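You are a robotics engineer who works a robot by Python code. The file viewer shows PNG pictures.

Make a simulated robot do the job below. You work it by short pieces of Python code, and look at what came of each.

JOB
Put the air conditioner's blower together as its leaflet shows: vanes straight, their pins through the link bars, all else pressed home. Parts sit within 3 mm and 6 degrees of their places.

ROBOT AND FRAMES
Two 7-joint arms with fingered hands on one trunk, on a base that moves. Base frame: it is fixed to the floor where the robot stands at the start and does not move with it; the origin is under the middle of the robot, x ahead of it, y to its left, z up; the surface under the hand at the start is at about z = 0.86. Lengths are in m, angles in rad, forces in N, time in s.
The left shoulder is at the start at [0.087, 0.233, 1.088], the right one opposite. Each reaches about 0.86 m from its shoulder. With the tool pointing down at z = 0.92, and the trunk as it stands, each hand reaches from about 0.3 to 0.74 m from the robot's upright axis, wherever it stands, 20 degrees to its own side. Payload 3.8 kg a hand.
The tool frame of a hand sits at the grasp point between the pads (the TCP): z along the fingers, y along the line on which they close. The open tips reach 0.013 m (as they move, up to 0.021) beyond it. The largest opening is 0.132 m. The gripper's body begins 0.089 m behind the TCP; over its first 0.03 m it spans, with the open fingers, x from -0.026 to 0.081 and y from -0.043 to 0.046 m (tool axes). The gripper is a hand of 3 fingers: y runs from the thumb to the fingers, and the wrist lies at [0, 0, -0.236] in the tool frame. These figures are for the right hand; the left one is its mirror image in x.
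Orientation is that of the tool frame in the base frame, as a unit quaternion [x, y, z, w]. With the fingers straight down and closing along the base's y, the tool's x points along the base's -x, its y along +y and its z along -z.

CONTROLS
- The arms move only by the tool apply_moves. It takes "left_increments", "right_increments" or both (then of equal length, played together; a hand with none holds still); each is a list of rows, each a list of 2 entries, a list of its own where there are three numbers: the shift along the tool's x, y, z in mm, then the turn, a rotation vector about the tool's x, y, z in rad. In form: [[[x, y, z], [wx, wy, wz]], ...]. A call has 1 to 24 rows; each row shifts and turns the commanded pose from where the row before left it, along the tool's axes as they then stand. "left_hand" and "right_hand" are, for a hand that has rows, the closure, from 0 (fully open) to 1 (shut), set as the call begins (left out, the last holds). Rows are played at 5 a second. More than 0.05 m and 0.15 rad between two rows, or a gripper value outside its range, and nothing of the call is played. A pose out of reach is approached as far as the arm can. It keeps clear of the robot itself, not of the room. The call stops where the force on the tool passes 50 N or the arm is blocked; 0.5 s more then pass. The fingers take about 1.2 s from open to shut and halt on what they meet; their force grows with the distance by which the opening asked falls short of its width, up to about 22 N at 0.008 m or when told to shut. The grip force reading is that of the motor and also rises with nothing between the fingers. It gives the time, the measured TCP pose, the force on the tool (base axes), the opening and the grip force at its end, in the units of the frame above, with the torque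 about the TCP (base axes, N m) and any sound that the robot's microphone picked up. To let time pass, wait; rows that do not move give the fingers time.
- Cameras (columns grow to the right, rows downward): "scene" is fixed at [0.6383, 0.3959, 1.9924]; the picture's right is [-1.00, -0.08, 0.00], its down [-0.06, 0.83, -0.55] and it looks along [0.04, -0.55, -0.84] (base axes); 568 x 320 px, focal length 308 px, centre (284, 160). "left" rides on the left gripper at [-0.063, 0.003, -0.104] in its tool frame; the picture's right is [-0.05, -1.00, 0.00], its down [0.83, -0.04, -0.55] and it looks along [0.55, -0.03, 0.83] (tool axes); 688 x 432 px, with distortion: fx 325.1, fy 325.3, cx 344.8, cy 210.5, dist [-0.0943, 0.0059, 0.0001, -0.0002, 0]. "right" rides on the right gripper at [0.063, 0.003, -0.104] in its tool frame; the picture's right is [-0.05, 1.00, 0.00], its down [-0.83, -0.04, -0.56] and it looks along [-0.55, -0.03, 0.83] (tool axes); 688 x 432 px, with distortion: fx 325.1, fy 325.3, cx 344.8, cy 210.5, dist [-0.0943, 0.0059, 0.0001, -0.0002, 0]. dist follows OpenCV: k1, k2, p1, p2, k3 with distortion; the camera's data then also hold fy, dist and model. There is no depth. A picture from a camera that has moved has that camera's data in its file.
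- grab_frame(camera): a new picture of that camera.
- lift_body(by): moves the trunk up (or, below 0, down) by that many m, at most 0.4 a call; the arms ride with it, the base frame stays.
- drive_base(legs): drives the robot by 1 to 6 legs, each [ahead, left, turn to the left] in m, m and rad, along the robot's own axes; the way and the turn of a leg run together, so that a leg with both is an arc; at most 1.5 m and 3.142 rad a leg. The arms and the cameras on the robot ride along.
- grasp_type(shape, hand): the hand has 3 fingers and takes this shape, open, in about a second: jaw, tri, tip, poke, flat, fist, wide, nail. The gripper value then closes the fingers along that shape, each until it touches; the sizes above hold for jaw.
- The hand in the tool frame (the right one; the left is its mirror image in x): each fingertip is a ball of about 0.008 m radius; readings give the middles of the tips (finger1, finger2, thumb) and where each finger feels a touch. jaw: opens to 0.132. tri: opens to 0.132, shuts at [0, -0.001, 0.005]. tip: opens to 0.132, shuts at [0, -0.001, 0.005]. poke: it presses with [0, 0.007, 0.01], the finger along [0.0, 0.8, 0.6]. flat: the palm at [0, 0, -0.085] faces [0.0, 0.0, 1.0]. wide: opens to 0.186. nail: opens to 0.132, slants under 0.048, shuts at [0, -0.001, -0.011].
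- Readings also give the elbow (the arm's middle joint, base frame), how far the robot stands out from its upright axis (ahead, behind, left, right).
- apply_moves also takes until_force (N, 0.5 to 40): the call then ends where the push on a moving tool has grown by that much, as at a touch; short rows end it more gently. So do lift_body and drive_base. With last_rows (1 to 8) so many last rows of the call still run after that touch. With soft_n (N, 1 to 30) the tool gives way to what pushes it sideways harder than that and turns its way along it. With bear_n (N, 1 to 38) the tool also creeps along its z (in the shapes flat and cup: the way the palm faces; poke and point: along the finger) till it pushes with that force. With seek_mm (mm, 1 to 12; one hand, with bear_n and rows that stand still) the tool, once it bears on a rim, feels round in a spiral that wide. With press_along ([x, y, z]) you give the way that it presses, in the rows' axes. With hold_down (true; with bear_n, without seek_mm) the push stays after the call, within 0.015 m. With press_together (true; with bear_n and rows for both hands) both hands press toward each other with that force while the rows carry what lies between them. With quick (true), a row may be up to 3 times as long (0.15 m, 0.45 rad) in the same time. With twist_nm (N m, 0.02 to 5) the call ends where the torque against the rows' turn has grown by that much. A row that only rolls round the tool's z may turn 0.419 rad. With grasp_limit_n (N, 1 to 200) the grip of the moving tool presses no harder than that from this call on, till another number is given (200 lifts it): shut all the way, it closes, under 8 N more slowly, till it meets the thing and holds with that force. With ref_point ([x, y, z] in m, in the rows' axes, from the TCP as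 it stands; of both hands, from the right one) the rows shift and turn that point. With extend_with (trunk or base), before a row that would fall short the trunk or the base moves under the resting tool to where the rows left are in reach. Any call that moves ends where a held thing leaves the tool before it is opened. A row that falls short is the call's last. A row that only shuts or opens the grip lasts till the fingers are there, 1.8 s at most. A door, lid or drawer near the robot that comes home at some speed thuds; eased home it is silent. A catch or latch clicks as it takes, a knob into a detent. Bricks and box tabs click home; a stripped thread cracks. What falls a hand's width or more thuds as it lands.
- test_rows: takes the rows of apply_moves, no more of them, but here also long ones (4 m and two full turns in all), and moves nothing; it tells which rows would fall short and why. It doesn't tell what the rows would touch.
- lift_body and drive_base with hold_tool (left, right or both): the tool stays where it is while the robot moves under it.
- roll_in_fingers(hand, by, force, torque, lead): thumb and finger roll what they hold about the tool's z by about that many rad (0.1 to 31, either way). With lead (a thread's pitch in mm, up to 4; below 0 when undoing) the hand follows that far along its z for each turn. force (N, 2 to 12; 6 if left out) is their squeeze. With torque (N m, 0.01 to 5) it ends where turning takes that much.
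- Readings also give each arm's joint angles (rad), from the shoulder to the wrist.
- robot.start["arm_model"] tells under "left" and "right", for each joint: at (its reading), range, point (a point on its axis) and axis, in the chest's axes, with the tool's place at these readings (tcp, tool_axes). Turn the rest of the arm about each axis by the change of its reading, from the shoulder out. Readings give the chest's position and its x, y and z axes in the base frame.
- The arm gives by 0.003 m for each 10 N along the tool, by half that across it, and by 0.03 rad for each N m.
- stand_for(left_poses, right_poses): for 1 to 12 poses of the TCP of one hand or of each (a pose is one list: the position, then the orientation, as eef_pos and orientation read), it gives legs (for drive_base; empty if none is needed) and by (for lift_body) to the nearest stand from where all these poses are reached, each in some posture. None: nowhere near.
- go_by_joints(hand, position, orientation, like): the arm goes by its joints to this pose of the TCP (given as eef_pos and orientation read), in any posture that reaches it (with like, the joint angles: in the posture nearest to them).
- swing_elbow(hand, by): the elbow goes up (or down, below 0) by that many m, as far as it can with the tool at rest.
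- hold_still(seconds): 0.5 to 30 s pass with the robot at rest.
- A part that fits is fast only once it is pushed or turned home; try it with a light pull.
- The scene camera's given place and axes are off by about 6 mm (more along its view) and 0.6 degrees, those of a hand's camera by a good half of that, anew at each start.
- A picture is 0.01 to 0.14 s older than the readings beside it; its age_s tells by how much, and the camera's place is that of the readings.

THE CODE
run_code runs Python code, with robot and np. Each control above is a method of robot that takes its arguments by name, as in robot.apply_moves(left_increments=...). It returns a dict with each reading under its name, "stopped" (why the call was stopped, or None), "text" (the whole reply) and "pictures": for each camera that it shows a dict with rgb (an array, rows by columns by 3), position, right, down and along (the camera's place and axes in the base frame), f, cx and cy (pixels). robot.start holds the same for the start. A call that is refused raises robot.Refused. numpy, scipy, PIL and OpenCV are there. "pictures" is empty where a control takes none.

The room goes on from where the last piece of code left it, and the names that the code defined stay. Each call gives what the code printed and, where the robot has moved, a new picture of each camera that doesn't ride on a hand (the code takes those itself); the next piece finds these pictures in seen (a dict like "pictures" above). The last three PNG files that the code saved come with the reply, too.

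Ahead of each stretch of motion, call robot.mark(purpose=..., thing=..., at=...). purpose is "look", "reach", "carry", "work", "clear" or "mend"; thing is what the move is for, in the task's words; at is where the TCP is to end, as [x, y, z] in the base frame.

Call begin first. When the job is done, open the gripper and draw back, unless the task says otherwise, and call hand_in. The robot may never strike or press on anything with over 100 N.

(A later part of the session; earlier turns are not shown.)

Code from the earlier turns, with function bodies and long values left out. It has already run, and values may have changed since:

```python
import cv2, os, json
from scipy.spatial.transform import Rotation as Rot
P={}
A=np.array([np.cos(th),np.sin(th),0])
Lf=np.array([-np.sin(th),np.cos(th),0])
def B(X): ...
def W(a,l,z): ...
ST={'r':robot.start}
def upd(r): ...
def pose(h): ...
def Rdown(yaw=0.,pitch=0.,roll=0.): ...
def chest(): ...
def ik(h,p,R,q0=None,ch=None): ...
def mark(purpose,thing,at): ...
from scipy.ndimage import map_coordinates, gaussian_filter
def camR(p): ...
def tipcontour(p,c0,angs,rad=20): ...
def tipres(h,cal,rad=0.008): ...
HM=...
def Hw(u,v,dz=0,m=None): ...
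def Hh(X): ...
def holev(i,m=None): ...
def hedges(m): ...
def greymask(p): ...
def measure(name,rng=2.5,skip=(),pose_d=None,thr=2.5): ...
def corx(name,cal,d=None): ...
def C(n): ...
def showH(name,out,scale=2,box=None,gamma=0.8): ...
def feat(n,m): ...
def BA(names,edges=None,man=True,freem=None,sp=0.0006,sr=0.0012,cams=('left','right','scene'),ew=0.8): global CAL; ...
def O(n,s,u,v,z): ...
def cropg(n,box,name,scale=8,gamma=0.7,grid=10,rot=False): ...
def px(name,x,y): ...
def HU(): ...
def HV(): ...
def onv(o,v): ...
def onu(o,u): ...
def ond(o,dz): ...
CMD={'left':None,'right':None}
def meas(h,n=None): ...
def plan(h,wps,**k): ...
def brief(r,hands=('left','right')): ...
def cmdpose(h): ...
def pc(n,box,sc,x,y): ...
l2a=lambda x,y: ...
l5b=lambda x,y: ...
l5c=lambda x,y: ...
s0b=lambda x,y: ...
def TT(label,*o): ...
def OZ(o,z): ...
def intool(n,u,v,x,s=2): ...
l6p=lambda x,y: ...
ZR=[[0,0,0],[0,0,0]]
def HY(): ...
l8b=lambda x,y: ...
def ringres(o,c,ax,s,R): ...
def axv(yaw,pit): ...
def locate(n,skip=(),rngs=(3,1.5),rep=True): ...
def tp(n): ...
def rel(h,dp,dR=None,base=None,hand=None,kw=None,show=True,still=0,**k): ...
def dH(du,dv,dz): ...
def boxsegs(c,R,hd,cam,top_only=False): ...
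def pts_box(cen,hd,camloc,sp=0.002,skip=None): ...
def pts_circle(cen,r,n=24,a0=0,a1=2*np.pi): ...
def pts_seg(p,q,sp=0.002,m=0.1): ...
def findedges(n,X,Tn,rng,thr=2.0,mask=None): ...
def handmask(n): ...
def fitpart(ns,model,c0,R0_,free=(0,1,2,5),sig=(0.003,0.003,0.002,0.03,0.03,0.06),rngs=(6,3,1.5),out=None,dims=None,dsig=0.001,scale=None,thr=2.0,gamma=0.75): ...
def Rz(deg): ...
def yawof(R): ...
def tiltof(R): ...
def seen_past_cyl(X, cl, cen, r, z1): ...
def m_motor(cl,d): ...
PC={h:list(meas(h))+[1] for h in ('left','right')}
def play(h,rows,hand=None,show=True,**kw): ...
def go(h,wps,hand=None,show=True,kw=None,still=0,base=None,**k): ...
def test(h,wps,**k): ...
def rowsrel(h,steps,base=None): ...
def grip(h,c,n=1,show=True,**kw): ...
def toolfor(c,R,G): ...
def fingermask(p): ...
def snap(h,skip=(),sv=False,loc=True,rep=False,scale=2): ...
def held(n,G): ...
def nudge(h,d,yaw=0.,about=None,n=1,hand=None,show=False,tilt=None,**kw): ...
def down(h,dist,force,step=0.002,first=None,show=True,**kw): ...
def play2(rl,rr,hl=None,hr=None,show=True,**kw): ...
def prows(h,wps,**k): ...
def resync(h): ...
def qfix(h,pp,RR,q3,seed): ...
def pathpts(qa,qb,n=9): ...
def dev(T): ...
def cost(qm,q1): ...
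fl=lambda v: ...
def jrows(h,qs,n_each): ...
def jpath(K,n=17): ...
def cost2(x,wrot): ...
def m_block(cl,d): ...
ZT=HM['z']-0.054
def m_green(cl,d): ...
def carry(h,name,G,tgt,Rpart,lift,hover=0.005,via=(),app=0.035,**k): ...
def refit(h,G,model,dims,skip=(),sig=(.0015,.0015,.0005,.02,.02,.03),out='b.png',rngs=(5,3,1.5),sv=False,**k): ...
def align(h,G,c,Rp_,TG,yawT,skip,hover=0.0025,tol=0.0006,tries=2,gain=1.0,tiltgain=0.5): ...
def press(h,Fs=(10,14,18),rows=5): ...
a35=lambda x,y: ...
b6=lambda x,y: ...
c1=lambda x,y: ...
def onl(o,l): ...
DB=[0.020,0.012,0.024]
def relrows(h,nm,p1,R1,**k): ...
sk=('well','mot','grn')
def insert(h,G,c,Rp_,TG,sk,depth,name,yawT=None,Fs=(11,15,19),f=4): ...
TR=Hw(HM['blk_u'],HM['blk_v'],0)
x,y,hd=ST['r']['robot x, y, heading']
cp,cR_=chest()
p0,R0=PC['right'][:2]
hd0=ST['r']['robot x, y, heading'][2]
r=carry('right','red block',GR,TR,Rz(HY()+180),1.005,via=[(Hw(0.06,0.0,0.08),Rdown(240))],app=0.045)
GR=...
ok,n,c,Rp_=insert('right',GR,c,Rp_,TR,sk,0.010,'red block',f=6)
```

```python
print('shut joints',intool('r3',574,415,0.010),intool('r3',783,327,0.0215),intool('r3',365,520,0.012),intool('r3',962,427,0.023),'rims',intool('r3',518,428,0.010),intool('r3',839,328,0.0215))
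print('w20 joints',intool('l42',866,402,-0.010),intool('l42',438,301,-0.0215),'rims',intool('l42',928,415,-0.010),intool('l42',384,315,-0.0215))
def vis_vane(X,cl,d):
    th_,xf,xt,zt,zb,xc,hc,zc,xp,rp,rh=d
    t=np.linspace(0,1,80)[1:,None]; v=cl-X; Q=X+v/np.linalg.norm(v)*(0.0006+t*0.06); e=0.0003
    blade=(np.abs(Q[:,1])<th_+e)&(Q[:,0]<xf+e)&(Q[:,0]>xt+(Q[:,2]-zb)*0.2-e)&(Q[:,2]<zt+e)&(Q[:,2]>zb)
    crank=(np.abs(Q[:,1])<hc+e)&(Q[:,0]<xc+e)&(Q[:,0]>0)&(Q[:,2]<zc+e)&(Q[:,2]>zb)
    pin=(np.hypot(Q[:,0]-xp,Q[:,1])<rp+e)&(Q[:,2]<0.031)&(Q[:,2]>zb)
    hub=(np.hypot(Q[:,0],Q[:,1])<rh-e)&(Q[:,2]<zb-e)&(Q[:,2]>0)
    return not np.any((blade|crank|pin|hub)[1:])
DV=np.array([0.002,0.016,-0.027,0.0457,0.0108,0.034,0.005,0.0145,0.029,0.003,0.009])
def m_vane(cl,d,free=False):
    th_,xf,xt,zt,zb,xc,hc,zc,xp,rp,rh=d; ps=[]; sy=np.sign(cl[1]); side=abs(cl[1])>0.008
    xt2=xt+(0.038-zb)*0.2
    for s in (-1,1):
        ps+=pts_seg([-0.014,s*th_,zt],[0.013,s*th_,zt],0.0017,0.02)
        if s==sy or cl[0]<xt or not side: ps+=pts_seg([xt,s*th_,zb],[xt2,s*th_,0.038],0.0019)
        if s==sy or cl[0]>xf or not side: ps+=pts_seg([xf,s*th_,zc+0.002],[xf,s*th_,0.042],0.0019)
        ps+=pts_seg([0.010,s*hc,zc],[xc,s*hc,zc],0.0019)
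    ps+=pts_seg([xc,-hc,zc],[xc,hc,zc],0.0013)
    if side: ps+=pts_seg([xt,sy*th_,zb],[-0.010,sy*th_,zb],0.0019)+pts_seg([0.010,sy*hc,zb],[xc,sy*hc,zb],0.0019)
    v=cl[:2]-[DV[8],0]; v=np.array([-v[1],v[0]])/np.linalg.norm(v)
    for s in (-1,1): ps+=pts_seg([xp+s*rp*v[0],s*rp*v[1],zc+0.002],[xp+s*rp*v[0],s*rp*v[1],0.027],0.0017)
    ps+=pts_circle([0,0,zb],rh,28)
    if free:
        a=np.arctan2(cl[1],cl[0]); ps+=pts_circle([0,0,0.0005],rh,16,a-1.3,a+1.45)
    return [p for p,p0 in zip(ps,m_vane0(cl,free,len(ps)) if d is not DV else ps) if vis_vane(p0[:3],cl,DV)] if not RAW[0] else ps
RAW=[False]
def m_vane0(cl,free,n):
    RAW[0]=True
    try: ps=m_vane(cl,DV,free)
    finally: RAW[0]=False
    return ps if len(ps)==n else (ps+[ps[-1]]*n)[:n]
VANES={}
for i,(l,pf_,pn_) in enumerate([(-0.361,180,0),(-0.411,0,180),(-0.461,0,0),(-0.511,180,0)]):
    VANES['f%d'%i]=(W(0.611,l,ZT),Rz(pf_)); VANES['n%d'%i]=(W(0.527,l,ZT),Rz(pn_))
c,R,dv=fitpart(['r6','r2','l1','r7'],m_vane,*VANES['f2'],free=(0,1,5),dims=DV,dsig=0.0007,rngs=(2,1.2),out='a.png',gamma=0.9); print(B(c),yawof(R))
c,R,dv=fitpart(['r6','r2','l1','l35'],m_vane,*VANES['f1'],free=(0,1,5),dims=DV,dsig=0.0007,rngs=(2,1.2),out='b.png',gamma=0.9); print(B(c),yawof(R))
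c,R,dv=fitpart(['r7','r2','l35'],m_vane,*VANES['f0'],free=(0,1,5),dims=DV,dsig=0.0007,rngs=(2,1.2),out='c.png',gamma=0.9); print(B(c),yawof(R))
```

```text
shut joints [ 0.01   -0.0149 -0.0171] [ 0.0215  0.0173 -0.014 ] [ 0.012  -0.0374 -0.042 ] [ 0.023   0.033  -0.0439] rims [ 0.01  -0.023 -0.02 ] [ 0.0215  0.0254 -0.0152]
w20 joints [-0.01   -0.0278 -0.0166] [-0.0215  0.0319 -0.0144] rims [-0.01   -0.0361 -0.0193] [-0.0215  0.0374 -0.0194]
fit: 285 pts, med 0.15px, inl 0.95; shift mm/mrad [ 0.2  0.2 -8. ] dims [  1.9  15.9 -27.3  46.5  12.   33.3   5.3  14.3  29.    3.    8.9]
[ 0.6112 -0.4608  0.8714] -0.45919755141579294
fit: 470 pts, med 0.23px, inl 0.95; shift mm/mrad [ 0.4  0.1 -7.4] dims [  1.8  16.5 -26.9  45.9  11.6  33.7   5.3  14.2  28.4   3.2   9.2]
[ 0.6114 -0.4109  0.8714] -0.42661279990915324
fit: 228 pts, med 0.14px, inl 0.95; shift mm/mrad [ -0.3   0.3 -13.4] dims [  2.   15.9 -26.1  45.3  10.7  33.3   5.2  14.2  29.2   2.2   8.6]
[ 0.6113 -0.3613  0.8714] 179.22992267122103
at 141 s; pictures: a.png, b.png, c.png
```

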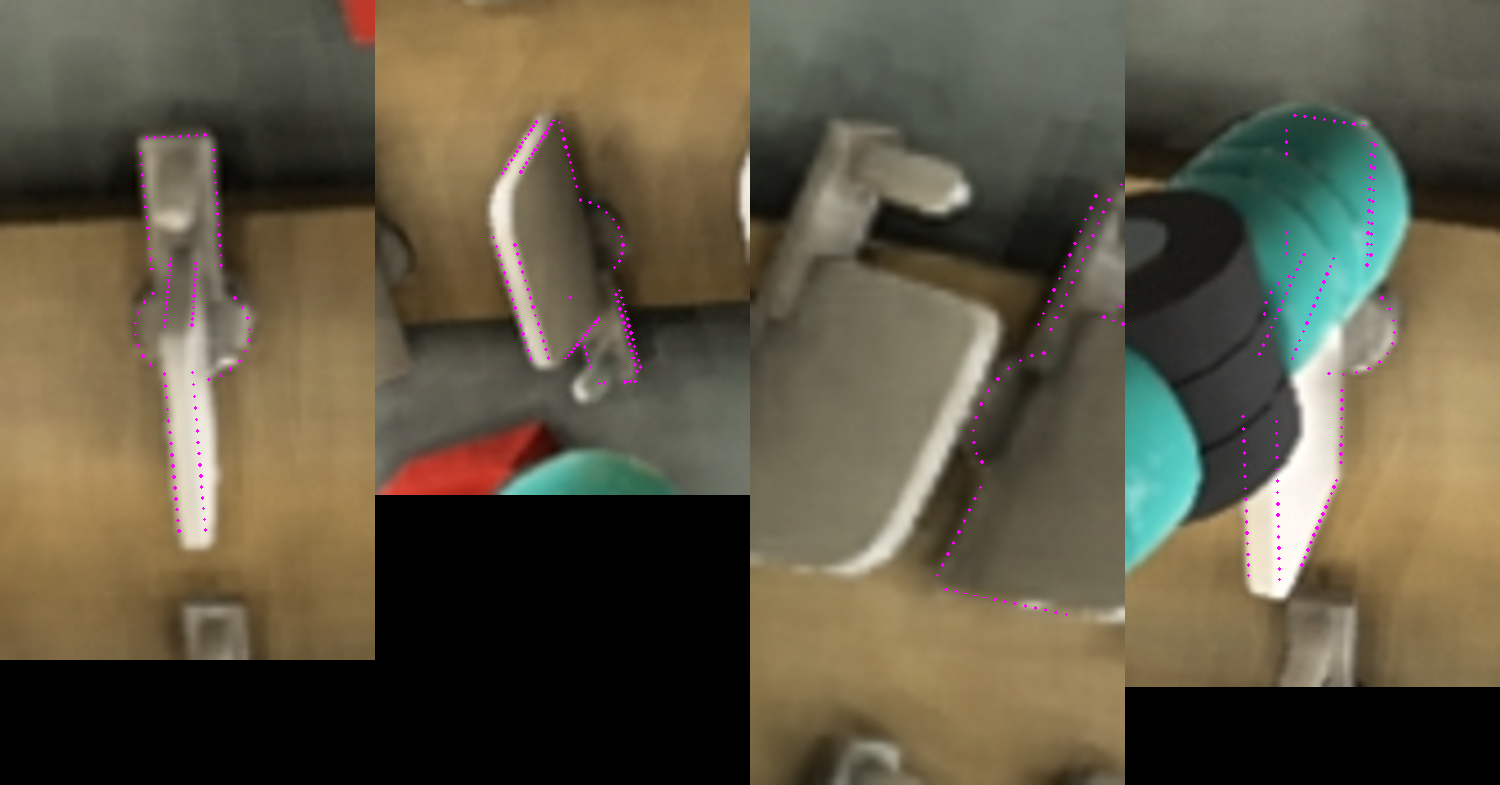

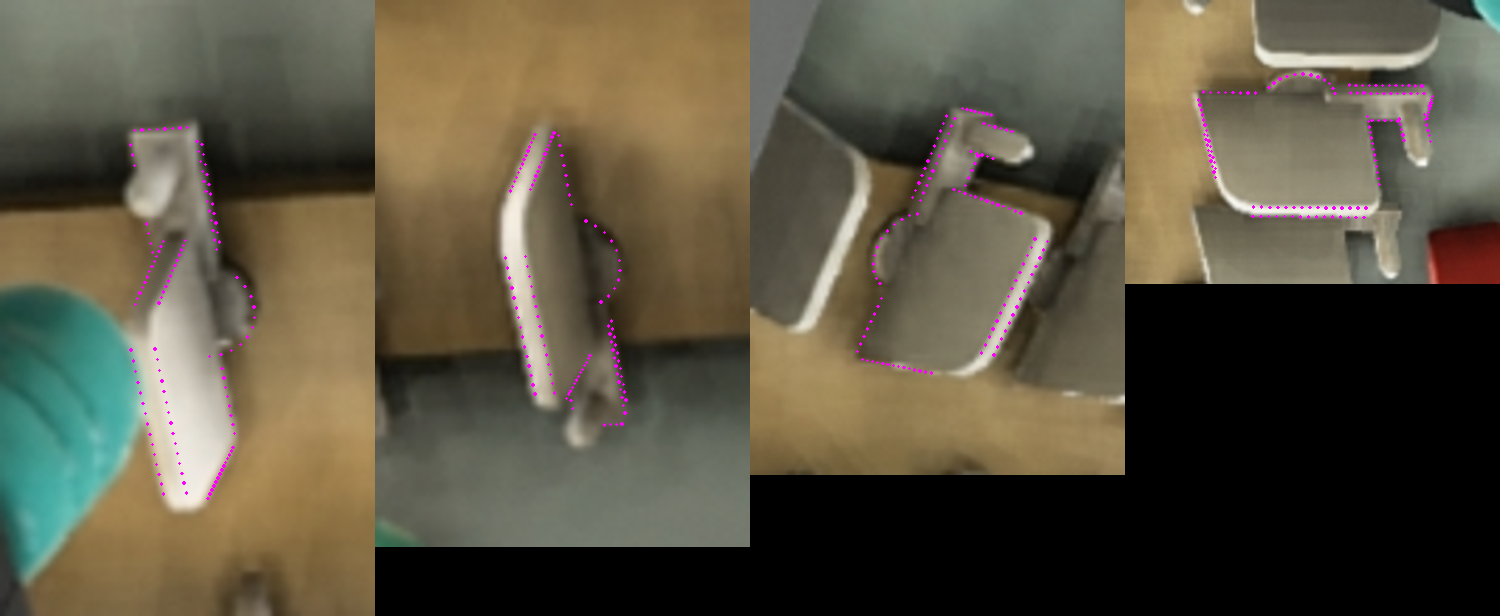

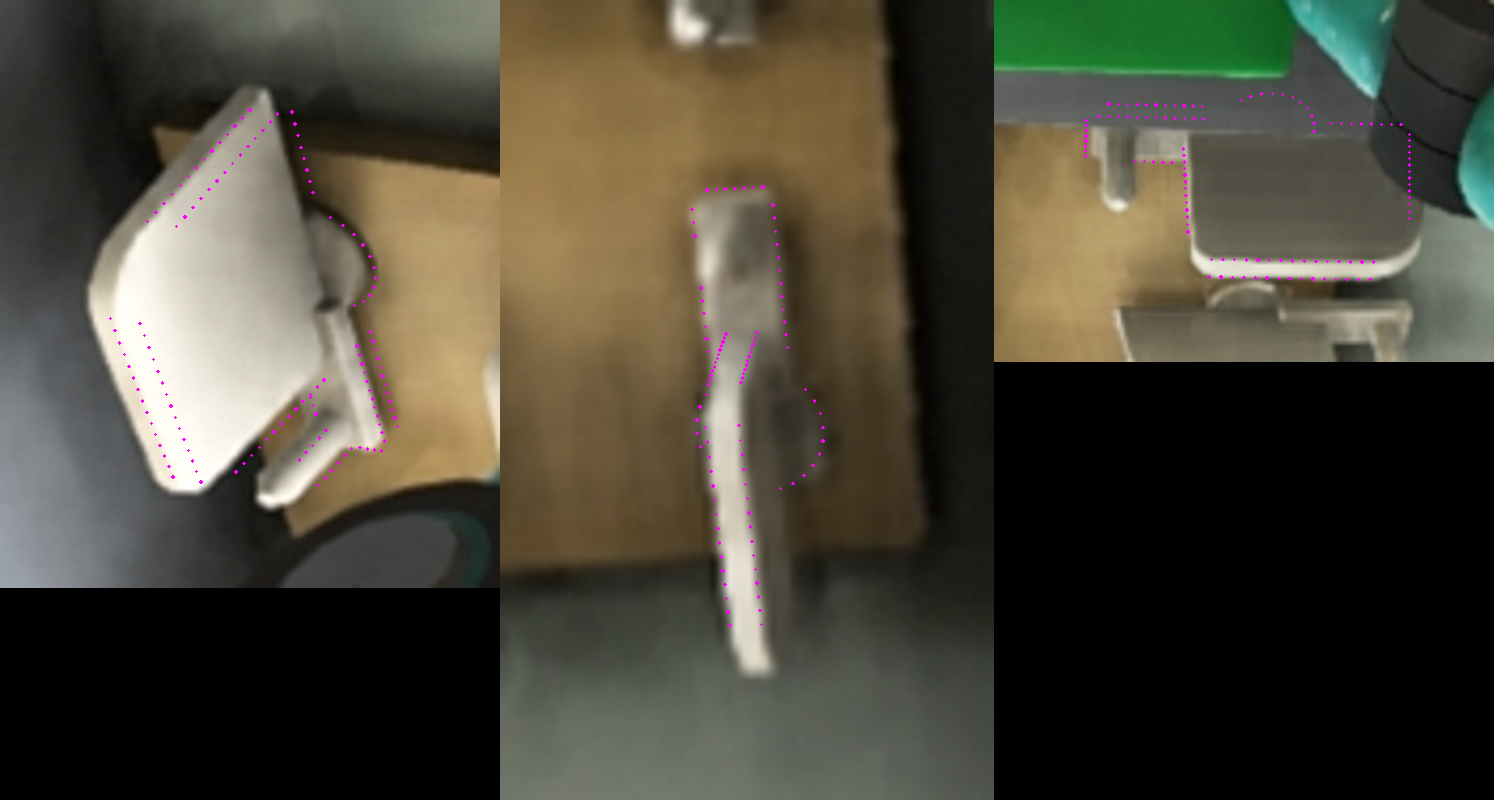

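```python
DV=np.array([0.002,0.0161,-0.0268,0.0459,0.0113,0.0335,0.0052,0.0143,0.029,0.003,0.009])
for k in VANES:
    c,R=VANES[k]; c=c+0.0003*A; R=R*Rot.from_euler('z',np.radians(-0.45))
    VANES[k]=(c,R)
for k in ('n0','n1','n2','n3','f3'):
    c,R,_=fitpart(['r6','r2','r1'],m_vane,*VANES[k],free=(0,1,5),dims=DV,dsig=0.00002,rngs=(2,1.2)); print(k,B(c),yawof(R)); VANES[k]=(c,R)
GX,GZ=-0.002,0.0436
def vgrasp(k,flip=False):
    c,R=VANES[k]; return c+R.apply([GX,0,GZ]),Rdown(yawof(R)+(180 if flip else 0))
def yawpath(h,p_list,y0,y1):
    """waypoints with the heading running from y0 to y1 (deg) in proportion to the way"""
    p0=PC[h][0]; d=np.cumsum([np.linalg.norm(b-a) for a,b in zip([p0]+p_list[:-1],p_list)])
    return [(p,Rdown(y0+(y1-y0)*x/d[-1])) for p,x in zip(p_list,d)]
mark('clear','red block',pose('right')[0]+[0,0,0.05])
grip('right',0.62,show=False); print(ST['r'].get('heard'))
resync('right'); PC['right'][0]=PC['right'][0]-[0,0,0.003]; p0,R0=PC['right'][:2]
pg,Rg=vgrasp('f0')
wr=[(p0+[0,0,0.055],R0),(W(0.66,-0.15,1.01),Rdown(225)),(pg+[0,0,0.075],Rg),(pg+[0,0,0.035],Rg)]
if test('right',wr,n=20):
    mark('reach','vane',pg)
    rows=prows('right',wr,blend=0.02); play('right',rows[:3],show=False); play('right',rows[3:],hand=0.885)
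    n=snap('right',skip=('well','mot','grn','blk-1','blk1'),sv=True,rep=True)
    c,R,_=fitpart([n],m_vane,*VANES['f0'],free=(0,1,5),dims=DV,dsig=0.00002,rngs=(3,1.5),out='b.png',gamma=0.9); print(B(c),yawof(R))
```

```text
fit: 242 pts, med 0.13px, inl 0.91; shift mm/mrad [-0.3  0.8 -2.3] dims [  2.   16.1 -26.8  45.9  11.3  33.5   5.2  14.3  29.    3.    9. ]
n0 [ 0.527  -0.3602  0.8714] -0.5826029653462776
fit: 312 pts, med 0.19px, inl 0.95; shift mm/mrad [-0.  -0.7  3.4] dims [  2.   16.1 -26.8  45.9  11.3  33.5   5.2  14.3  29.    3.    9. ]
n1 [ 0.5273 -0.4103  0.8714] 179.74484084884003
fit: 298 pts, med 0.17px, inl 0.93; shift mm/mrad [-1.1  0.6  3.4] dims [  2.   16.1 -26.8  45.9  11.3  33.5   5.2  14.3  29.    3.    9. ]
n2 [ 0.5262 -0.4603  0.8714] -0.2528896881851685
fit: 313 pts, med 0.16px, inl 0.96; shift mm/mrad [-1.4  0.5 -3. ] dims [  2.   16.1 -26.8  45.9  11.3  33.5   5.2  14.3  29.    3.    9. ]
n3 [ 0.5259 -0.5105  0.8714] -0.6246177540610328
fit: 326 pts, med 0.19px, inl 0.94; shift mm/mrad [-0.   0.3  0.5] dims [  2.   16.1 -26.8  45.9  11.3  33.5   5.2  14.3  29.    3.    9. ]
f3 [ 0.6113 -0.5113  0.8714] 179.58128965991213
None
20 rows: every row is in reach
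t=147.1 stopped=None
 right: B=[ 0.6119 -0.3597  0.9483] H=[-0.0063 -0.2431  0.0229] ypr=[179.63   0.05  -0.34] F=[-0.1  0.4 -0.4] M=[-0.02 -0.01 -0.01] w=0.0161 g=0.1 q=[ 1.93  1.59 -1.19  2.04 -1.29  1.63 -0.63]
   meas-cmd mm [-1.2  1.2 -0.9] deg [0.32 0.08 0.04]
r14 edges 66 med 0.11 corr vs mean reading mm [ 0.1 -1.  -0.7] mrad [-0.8 -0.2 -0.5]
fit: 93 pts, med 0.40px, inl 0.65; shift mm/mrad [-1.9  0.3  2.3] dims [  2.   16.1 -26.8  45.9  11.3  33.5   5.2  14.3  29.    3.    9. ]
[ 0.6132 -0.3613  0.8714] 179.68376418349135
at 147 s; pictures: scene, r14.png, b.png
```

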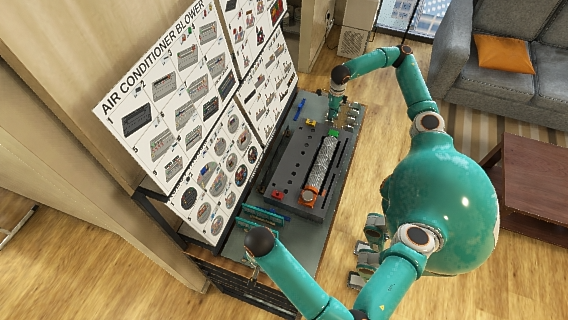

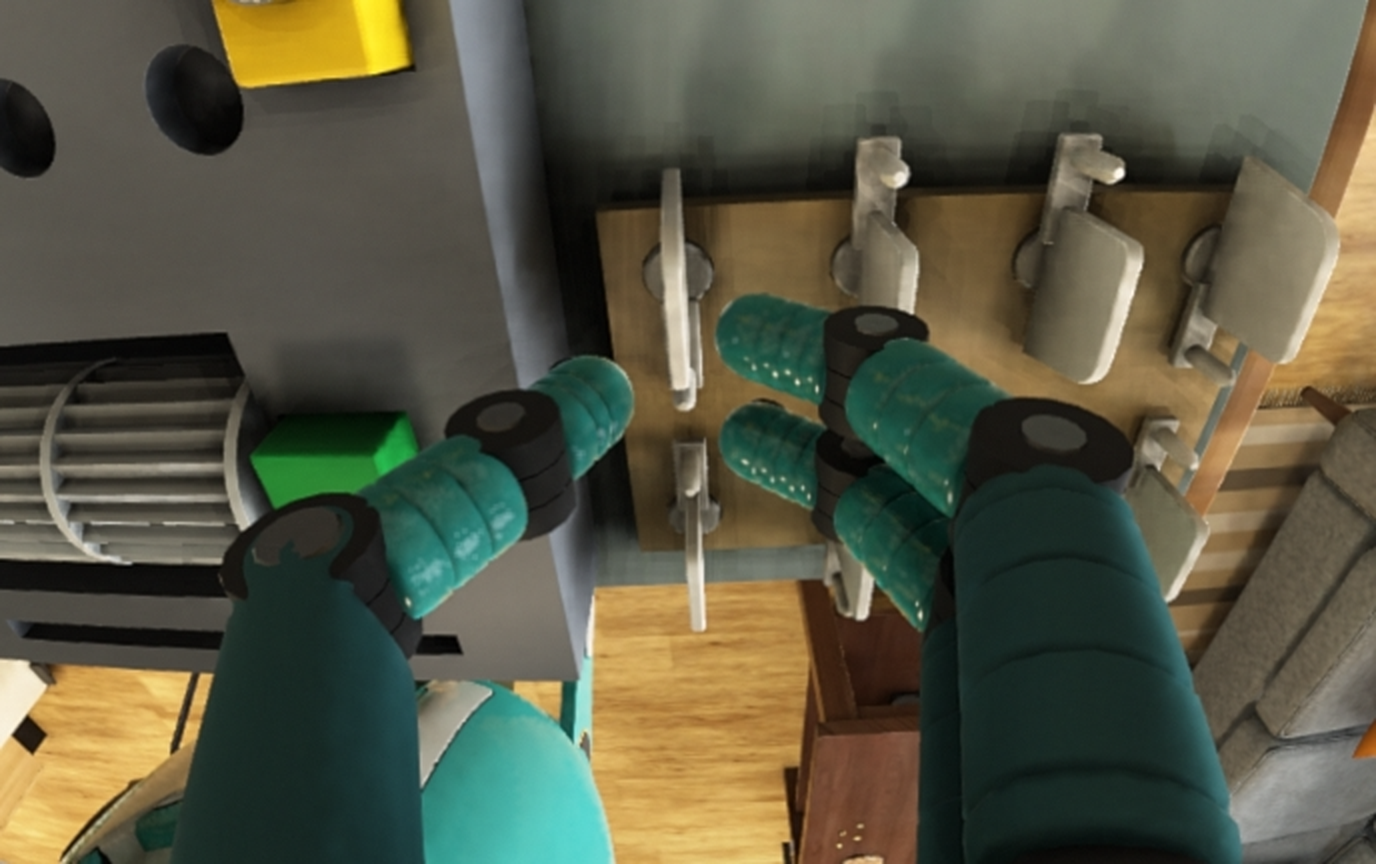

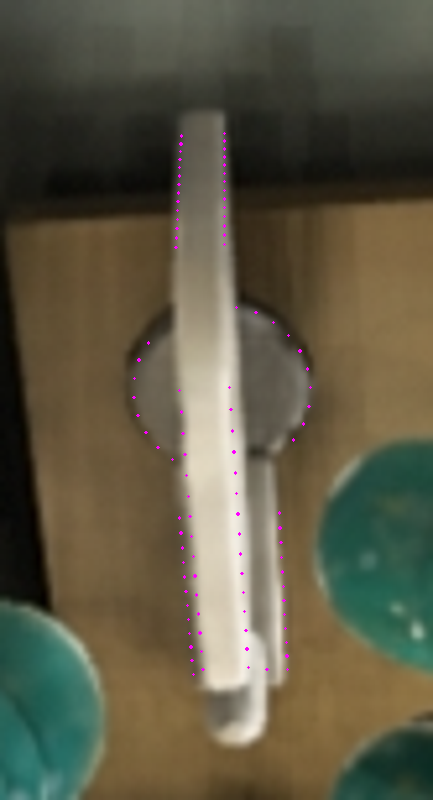

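```python
def vis_many(X,cl,d):
    th_,xf,xt,zt,zb,xc,hc,zc,xp,rp,rh,zh=d
    v=cl-X; v/=np.linalg.norm(v,axis=1)[:,None]; Q=X[:,None,:]+v[:,None,:]*np.linspace(0.0018,0.06,70)[None,:,None]; e=0.0001
    x,y,z=Q[...,0],Q[...,1],Q[...,2]
    occ=((np.abs(y)<th_+e)&(x<xf)&(x>xt+(z-zb)*0.2)&(z<zt)&(z>zb))|((np.abs(y)<hc)&(x<xc)&(x>0.006)&(z<zc)&(z>zb))|((np.hypot(x-xp,y)<rp-0.0002)&(z<0.031)&(z>zb))|((np.hypot(x,y)<rh-0.0003)&(z<zh-0.0003)&(z>0.0008))
    return ~occ.any(1)
def vane_raw(cl,d,free,d0):
    th_,xf,xt,zt,zb,xc,hc,zc,xp,rp,rh,zh=d; ps=[]; sy=np.sign(cl[1]); side=abs(cl[1])>0.008
    def seg(p,q,n,m=0.1):
        p,q=np.array(p,float),np.array(q,float); return [np.r_[p+(q-p)*t,(q-p)/np.linalg.norm(q-p)] for t in np.linspace(m,1-m,n)]
    xt2=xt+(0.038-zb)*0.2
    for s in (-1,1):
        ps+=seg([-0.014,s*th_,zt],[0.013,s*th_,zt],14,0.02)
        if s==sy or cl[0]<d0[2] or not side: ps+=seg([xt,s*th_,zb],[xt2,s*th_,0.038],12)
        if s==sy or cl[0]>d0[1]: ps+=seg([xf,s*th_,zc+0.002],[xf,s*th_,0.042],12)
        ps+=seg([0.010,s*hc,zc],[xc,s*hc,zc],11)
    ps+=seg([xc,-hc,zc],[xc,hc,zc],8)
    if cl[0]>d0[5]+0.01: ps+=seg([xc,-hc,zb],[xc,hc,zb],8)
    if cl[0]<d0[2]: ps+=seg([xt,-th_,zb],[xt,th_,zb],6,0.3)
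    if side: ps+=seg([xt,sy*th_,zb],[-0.010,sy*th_,zb],8)+seg([0.010,sy*hc,zb],[xc,sy*hc,zb],11)
    v=cl[:2]-[d0[8],0]; v=np.array([-v[1],v[0]])/np.linalg.norm(v)
    for s in (-1,1): ps+=seg([xp+s*rp*v[0],s*rp*v[1],zc+0.002],[xp+s*rp*v[0],s*rp*v[1],0.027],6)
    ps+=pts_circle([0,0,zh],rh,32)
    if free:
        a=np.arctan2(cl[1],cl[0]); ps+=pts_circle([0,0,0.0],rh,16,a-1.2,a+1.35)
    return np.array(ps)
def m_vane(cl,d,free=False):
    return vane_raw(cl,d,free,DV)[vis_many(vane_raw(cl,DV,free,DV)[:,:3],cl,DV)]
def m_vanef(cl,d): return m_vane(cl,d,True)
DV=np.r_[DV[:11],0.0105]
for k,ns,o in (('f2',['r14','r6','r2'],'a.png'),('f3',['r14','r6','r2'],'b.png'),('f0',['r14','r2'],'c.png')):
    c,R,dv=fitpart(ns,m_vane,*VANES[k],free=(0,1,5),dims=DV,dsig=0.0008,rngs=(2.5,1.5,1.2),out=o,gamma=0.9); print(k,B(c),yawof(R))
```

```text
fit: 334 pts, med 0.15px, inl 0.92; shift mm/mrad [0.8 0.1 1.1] dims [  1.9  16.5 -27.7  46.7  13.   33.5   5.3  13.4  28.7   2.9   8.5  10.5]
f2 [ 0.6121 -0.4609  0.8714] -0.38958183360783394
fit: 350 pts, med 0.17px, inl 0.94; shift mm/mrad [-0.1 -0.2  2.8] dims [  2.1  16.5 -26.4  46.4  12.3  33.4   5.1  14.9  28.5   2.5   8.7  10.7]
f3 [ 0.6114 -0.5111  0.8714] 179.7404309661322
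fit: 240 pts, med 0.22px, inl 0.96; shift mm/mrad [-1.2  0.4  4.1] dims [  2.3  16.1 -26.6  45.1  11.2  33.5   4.9  13.   29.9   2.7   8.8   9.9]
f0 [ 0.6125 -0.3614  0.8714] 179.78737362356367
at 147 s; pictures: a.png, b.png, c.png
```

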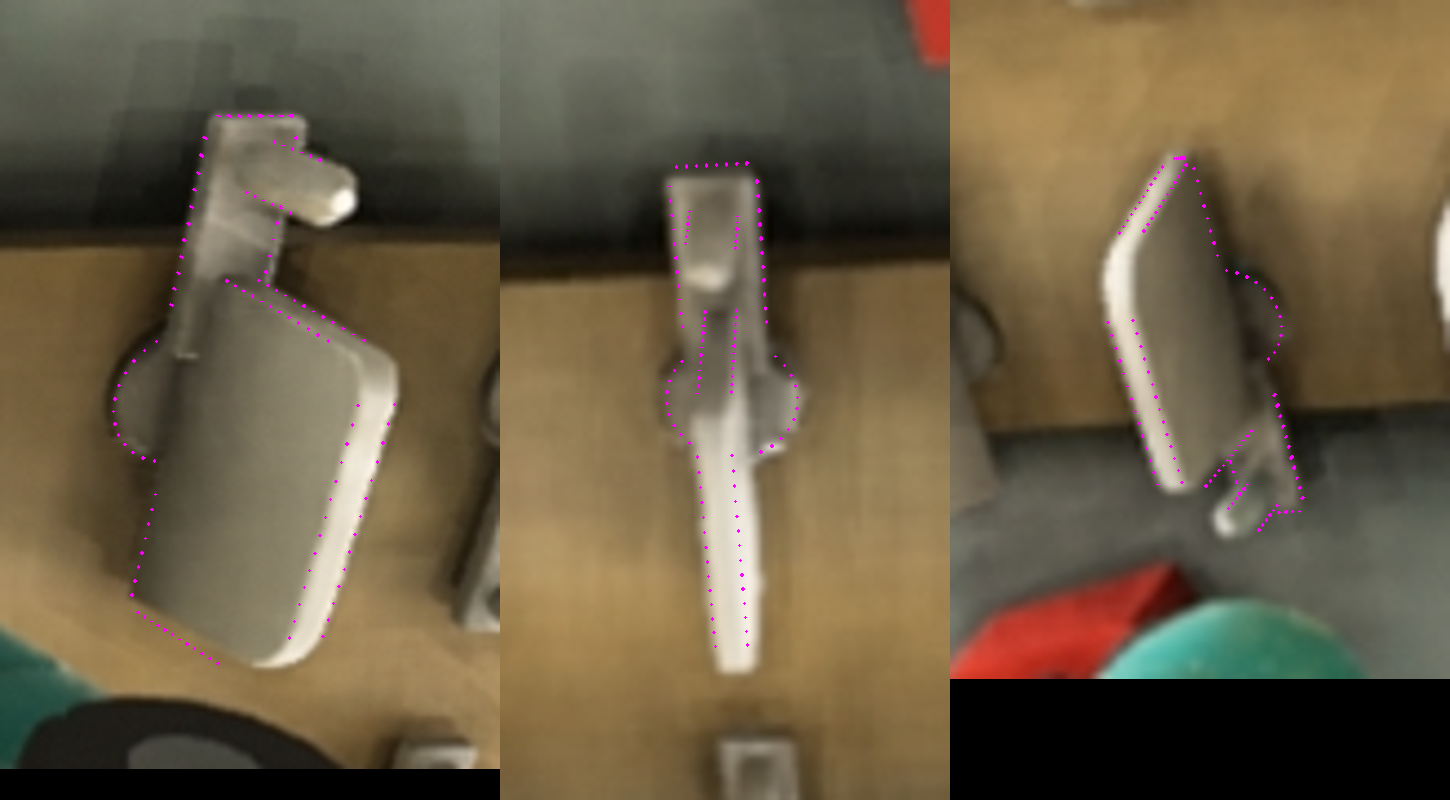

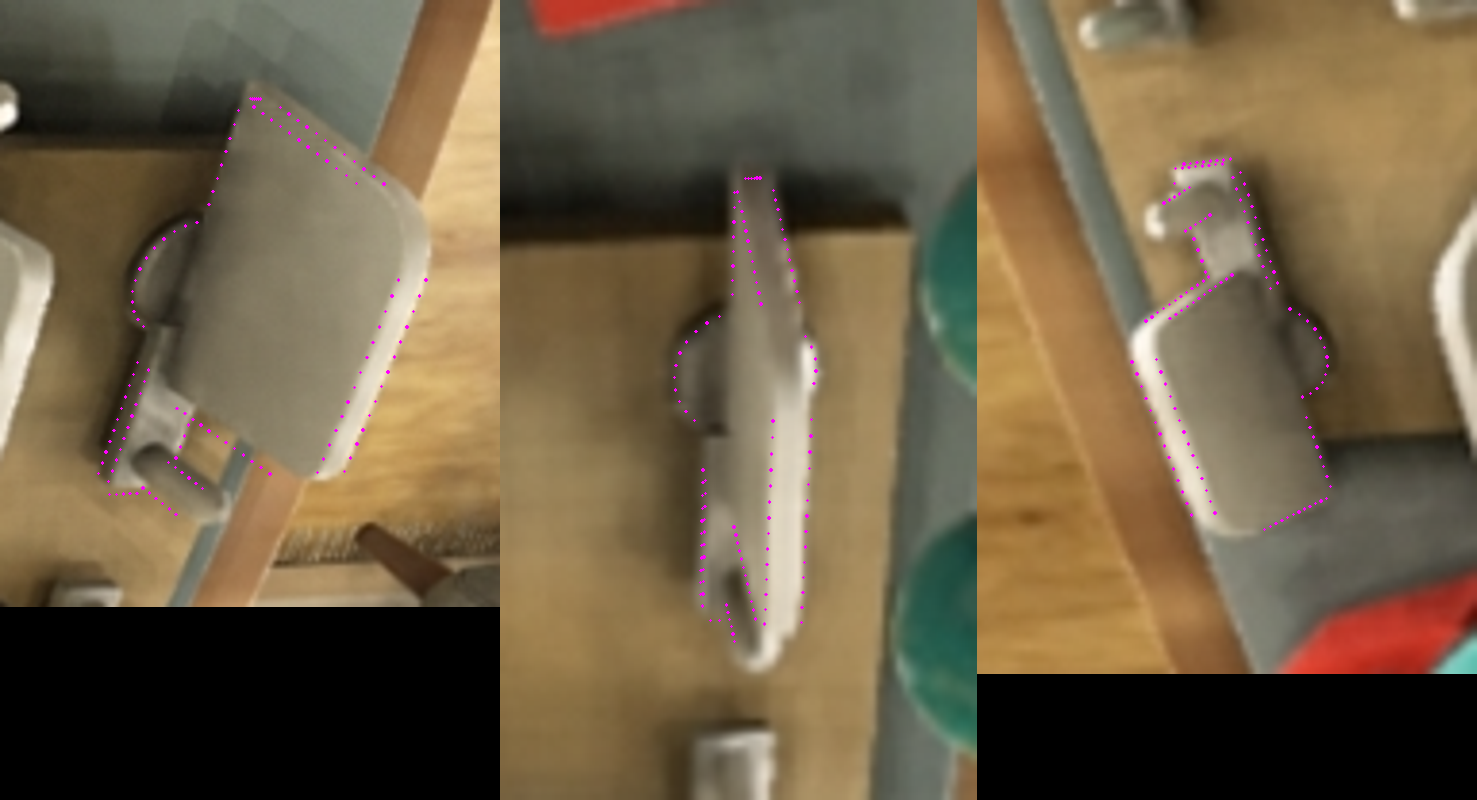

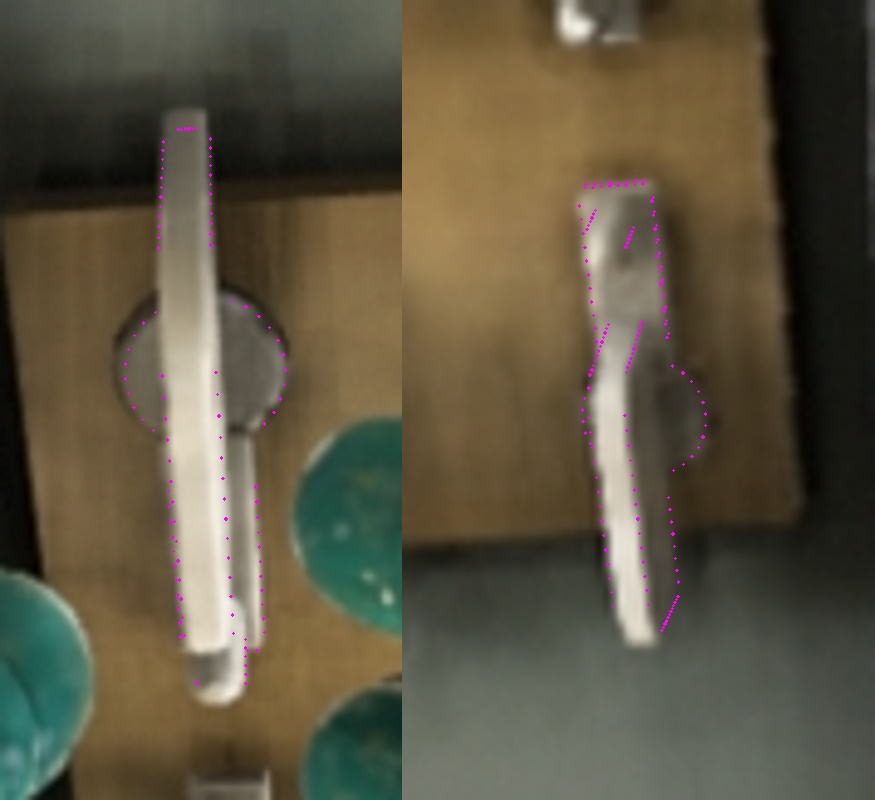

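```python
DV=np.array([0.0021,0.0163,-0.0275,0.0460,0.0118,0.0335,0.0051,0.0140,0.029,0.0028,0.0087,0.0105])
VANES['f0']=(W(0.612,-0.3613,ZT),VANES['f0'][1])
def pickvane(k,n,flip=False):
    pg,Rg=vgrasp(k,flip)
    r=play('right',relrows('right',n,pg,Rg,n=4))
    t,R=meas('right'); e=R.inv().apply(pg-t)*1000; print(' grasp err',np.round(e,1))
    if np.linalg.norm(e)>5: return None
    e[np.abs(e)<0.7]=0
    r=play('right',[[fl(e*0.8),[0,0,0]]]+[ZR]*3,1.0,grasp_limit_n=14); print(r['right_fingertips'])
    n=snap('right',loc=False); t,R=tp(n); c,Rv=VANES[k]
    c,Rv,_=fitpart([n],m_vane,c,Rv,free=(0,1,3,5),sig=(.001,.0015,.001,.03,.02,.03),dims=DV,dsig=0.00002,rngs=(5,3,1.5),out='a.png',gamma=0.9)
    G=(R.inv().apply(c-t),R.inv()*Rv); print(' G',G[0],'tilt',tiltof(Rv),'yaw',yawof(Rv)); return G
def holeT(i): return Hw(HM['hole_u'],holev(i),0)
SKV=('well','mot','grn','blk-1','blk1')
G=pickvane('f0',n)
if G is not None and ST['r']['right_width']>0.0005:
    r=carry('right','vane',G,holeT(0),Rz(HY()+180),1.005,app=0.03)
    if r: n,c,Rp_,G=refit('right',G,m_vanef,DV,skip=SKV+('h0',),sv=True,sig=(.001,.0015,.0005,.03,.02,.02),gamma=0.8)
```

```text
t=148.2 stopped=None
 right: B=[ 0.6132 -0.3613  0.917 ] H=[-0.0049 -0.2447 -0.0084] ypr=[179.63   0.05  -0.34] F=[-0.3 -1.9  1.3] M=[0.09 0.02 0.  ] w=0.0161 g=0.0 q=[ 1.87  1.58 -1.21  2.06 -1.34  1.56 -0.63]
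   meas-cmd mm [-1.  -1.3 -0.3] deg [0.25 0.06 0.08]
 right_touch: [-, -, [-0.0004, -0.0344, -0.0097]]
 grasp err [ 0.5 -0.7  1.2]
t=150.0 stopped=None
 right: B=[ 0.6129 -0.3607  0.9155] H=[-0.0052 -0.2442 -0.0099] ypr=[179.63   0.03  -0.23] F=[ 0.3 -1.3  0. ] M=[-0.01  0.01  0.01] w=0.0013 g=14.0 q=[ 1.87  1.58 -1.21  2.06 -1.34  1.56 -0.63]
   meas-cmd mm [-1.4 -0.7 -0.8] deg [0.14 0.05 0.08]
 left_mean force: [0.02, 0.26, 0.01] | right_mean force: [-0.3, -0.34, 0.0] | right_touch: [[0.0118, 0.0014, 0.0047], [-0.0109, 0.0003, 0.0048], [-0.0004, -0.002, 0.0038]]
[[0.0116, 0.0073, 0.005], [-0.0114, 0.0077, 0.0053], [0.0002, -0.0083, 0.0023]]
fit: 48 pts, med 0.19px, inl 0.90; shift mm/mrad [ -0.6   0.5   6.4 -11.8] dims [  2.1  16.3 -27.5  46.   11.8  33.5   5.1  14.   29.    2.8   8.7  10.5]
 G [-0.0004  0.0006  0.0435] tilt [-0.3683  0.0051] yaw 178.87307287828585
20 rows: every row is in reach
t=152.6 stopped=None
 right: B=[ 0.6694 -0.277   0.973 ] H=[ 0.0482 -0.1585  0.0476] ypr=[178.71   0.05  -0.34] F=[ 0.   0.7 -0.2] M=[ 0.04  0.01 -0.01] w=0.0016 g=14.1 q=[ 2.06  1.26 -1.22  1.78 -1.31  1.71 -0.52]
   meas-cmd mm [-0.1  0.6 -1. ] deg [-0.24  0.05 -0.01]
 right_touch: [[0.012, 0.002, 0.0039], [-0.0108, 0.001, 0.0048], [-0.0001, -0.002, 0.004]]
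r16 edges 156 med 0.16 corr vs mean reading mm [-0.7 -0.7 -0.7] mrad [-1.5 -0.4 -0.5]
fit: 53 pts, med 0.24px, inl 0.87; shift mm/mrad [  0.3  -1.8   0.3 -42.7 -19.1  -4.9] dims [  2.1  16.3 -27.5  46.   11.8  33.5   5.1  14.   29.    2.8   8.7  10.5]
 part [ 0.0468 -0.1577  0.0027] yaw 179.63 tilt [2.1927 1.0209]
at 153 s; pictures: scene, a.png, r16.png, b.png
```

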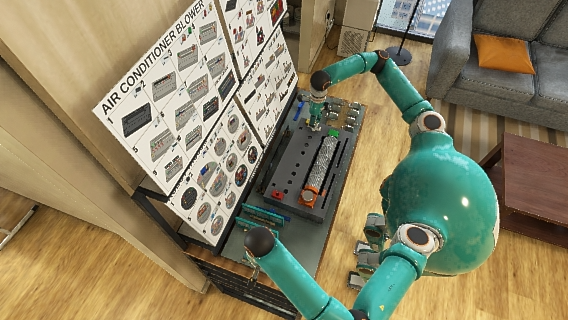

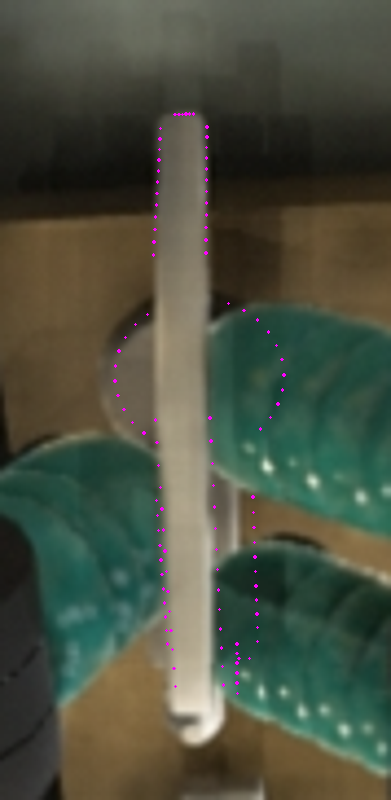

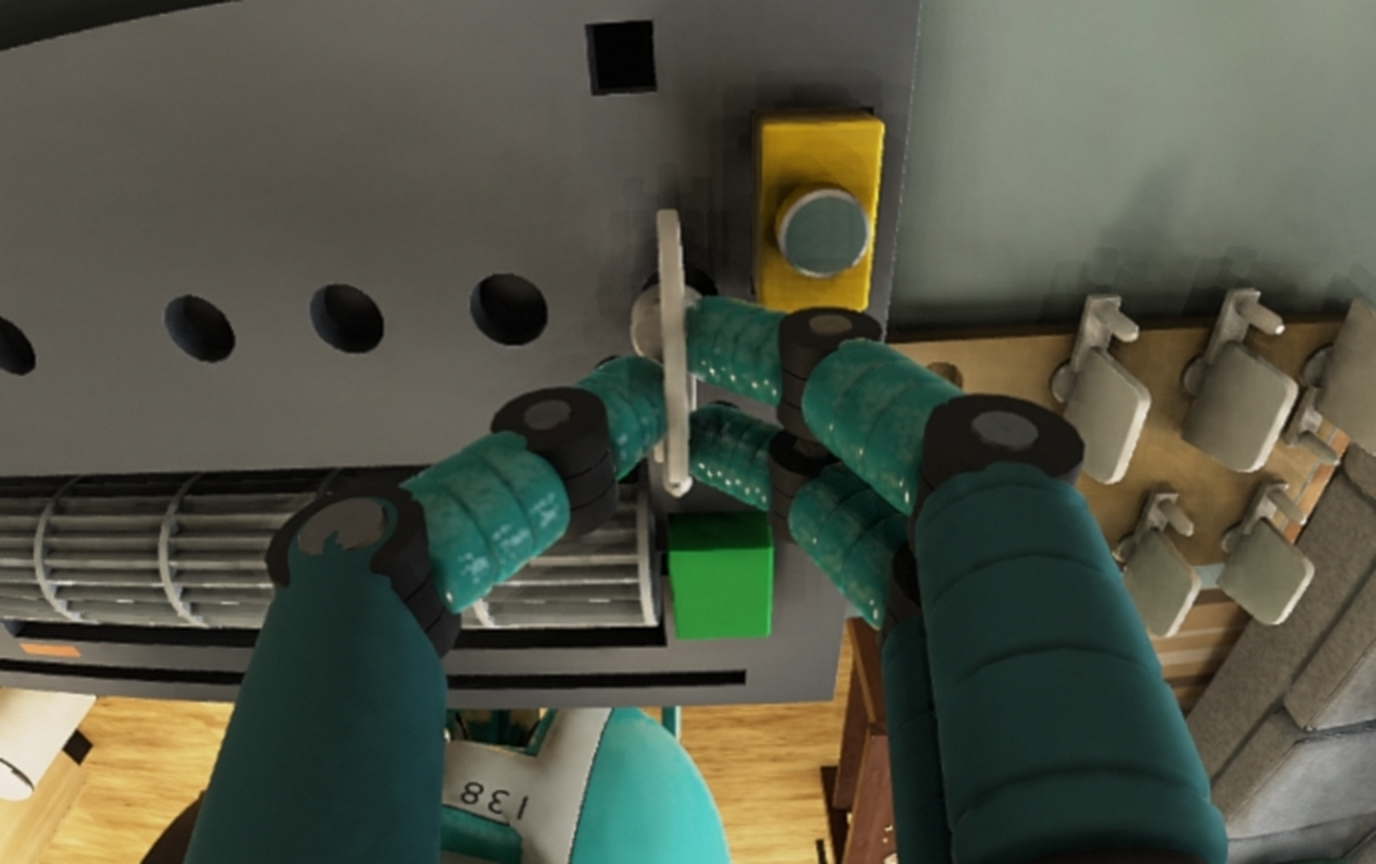

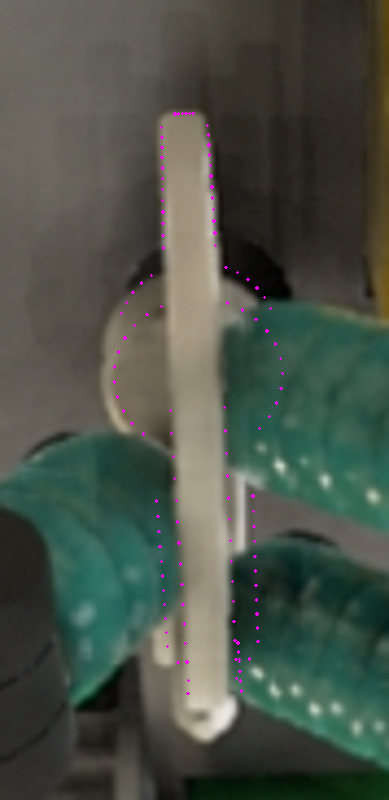

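```python
handmask_geo=handmask
def handmask_col(n):
    p=P[n]; g=handmask_geo(n)
    if g is None: return None
    im=gaussian_filter(p['rgb'].astype(float),(0.7,0.7,0)); teal=((im[...,1]-im[...,0])>0.22*im[...,1]+3)
    core=cv2.erode(g.astype(np.uint8),np.ones((15,15),np.uint8))>0
    near=cv2.dilate(g.astype(np.uint8),np.ones((15,15),np.uint8))>0
    return (cv2.erode((teal&near).astype(np.uint8),np.ones((3,3),np.uint8))>0)|core
def vane_mask(n):
    p=P[n]; g=handmask_geo(n)
    if g is None: return None
    im=gaussian_filter(p['rgb'].astype(float),(0.7,0.7,0)); teal=((im[...,1]-im[...,0])>0.22*im[...,1]+3)
    return cv2.dilate(teal.astype(np.uint8),np.ones((3,3),np.uint8))>0
def fitvane(ns,c,R,model=None,**k):
    global handmask
    handmask=vane_mask
    try: return fitpart(ns,model or m_vanef,c,R,**dict(dict(free=(0,1,2,3,4,5),sig=(.0015,.003,.0005,.06,.02,.03),dims=DV,dsig=0.00002,rngs=(4,2.5,1.5),out='b.png',gamma=0.8),**k))
    finally: handmask=handmask_geo
c,Rp_,dv=fitvane([n],c+dH(0,0.001,0),Rp_*Rot.from_euler('x',-0.02),dsig=0.0003)
print(Hh(c),yawof(Rp_)-HY(),tiltof(Rp_),Hh(holeT(0))); cropg(n,(295,95,385,255),'a.png',8,gamma=0.7)
```

```text
fit: 78 pts, med 0.19px, inl 0.88; shift mm/mrad [  0.4   0.1   0.1  -4.7  -8.1 -12.2] dims [  2.2  16.3 -27.7  46.   11.7  33.4   5.   13.9  29.    2.5   8.7  10.5]
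[ 0.0464 -0.1567  0.0027] 178.9594470382999 [3.6263 1.4237] [ 0.0479 -0.1592  0.    ]
at 153 s; pictures: b.png, a.png
```

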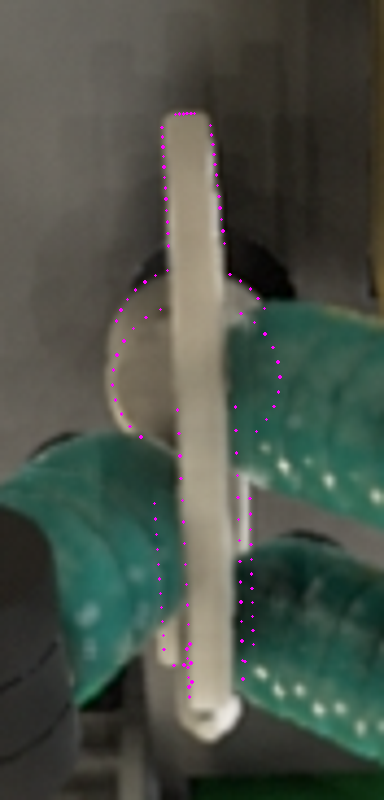

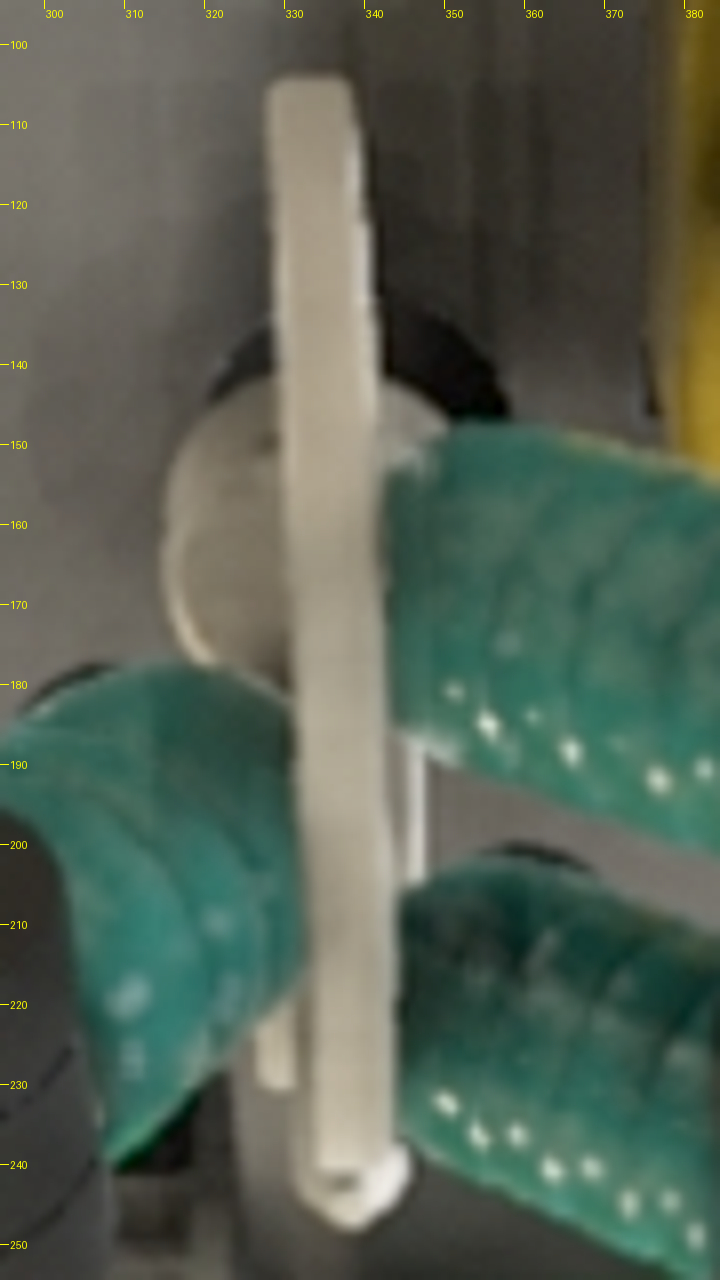

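```python
DV[10]=0.0089
def valign(i,n,c,Rp_,hover=0.0025,gain=0.85,tilt=True):
    e=Hh(holeT(i))-Hh(c); e[2]=hover-Hh(c)[2]; ey=(HY()+180-yawof(Rp_)+180)%360-180; tl=-tiltof(Rp_)*[1,0.0]
    nudge('right',dH(*e)*gain,yaw=ey if abs(ey)>0.4 else 0,about=c-tp(n)[0],tilt=tl if tilt and abs(tl[0])>0.7 else None,n=2)
def vlook(i,G,sv=False,**k):
    n=snap('right',skip=SKV+tuple('h%d'%j for j in FILLED+[i]),sv=sv); c,Rp_=held(n,G); c,Rp_,_=fitvane([n],c,Rp_,**dict(dict(sig=(.001,.0015,.0003,.02,.008,.015),rngs=(3,1.5)),**k))
    t,R=tp(n); print(' vane off',np.round((Hh(c)-Hh(holeT(i)))*1000,1),'yaw',round((yawof(Rp_)-HY())%360-180,2),'tilt',np.round(tiltof(Rp_),1)); return n,c,Rp_,(R.inv().apply(c-t),R.inv()*Rp_)
FILLED=[]
t,R=tp(n); G=(R.inv().apply(c-t),R.inv()*Rp_)
valign(0,n,c,Rp_)
n,c,Rp_,G=vlook(0,G); cropg(n,(295,95,385,255),'a.png',8,gamma=0.7)
```

```text
fit: 74 pts, med 0.23px, inl 0.76; shift mm/mrad [-0.   0.   0.1  5.3 -5.  -2.2] dims [  2.1  16.3 -27.5  46.   11.8  33.5   5.1  14.   29.    2.8   8.9  10.5]
 vane off [-0.7  0.4  3.2] yaw -0.25 tilt [0.  1.4]
at 153 s; pictures: scene, b.png, a.png
```

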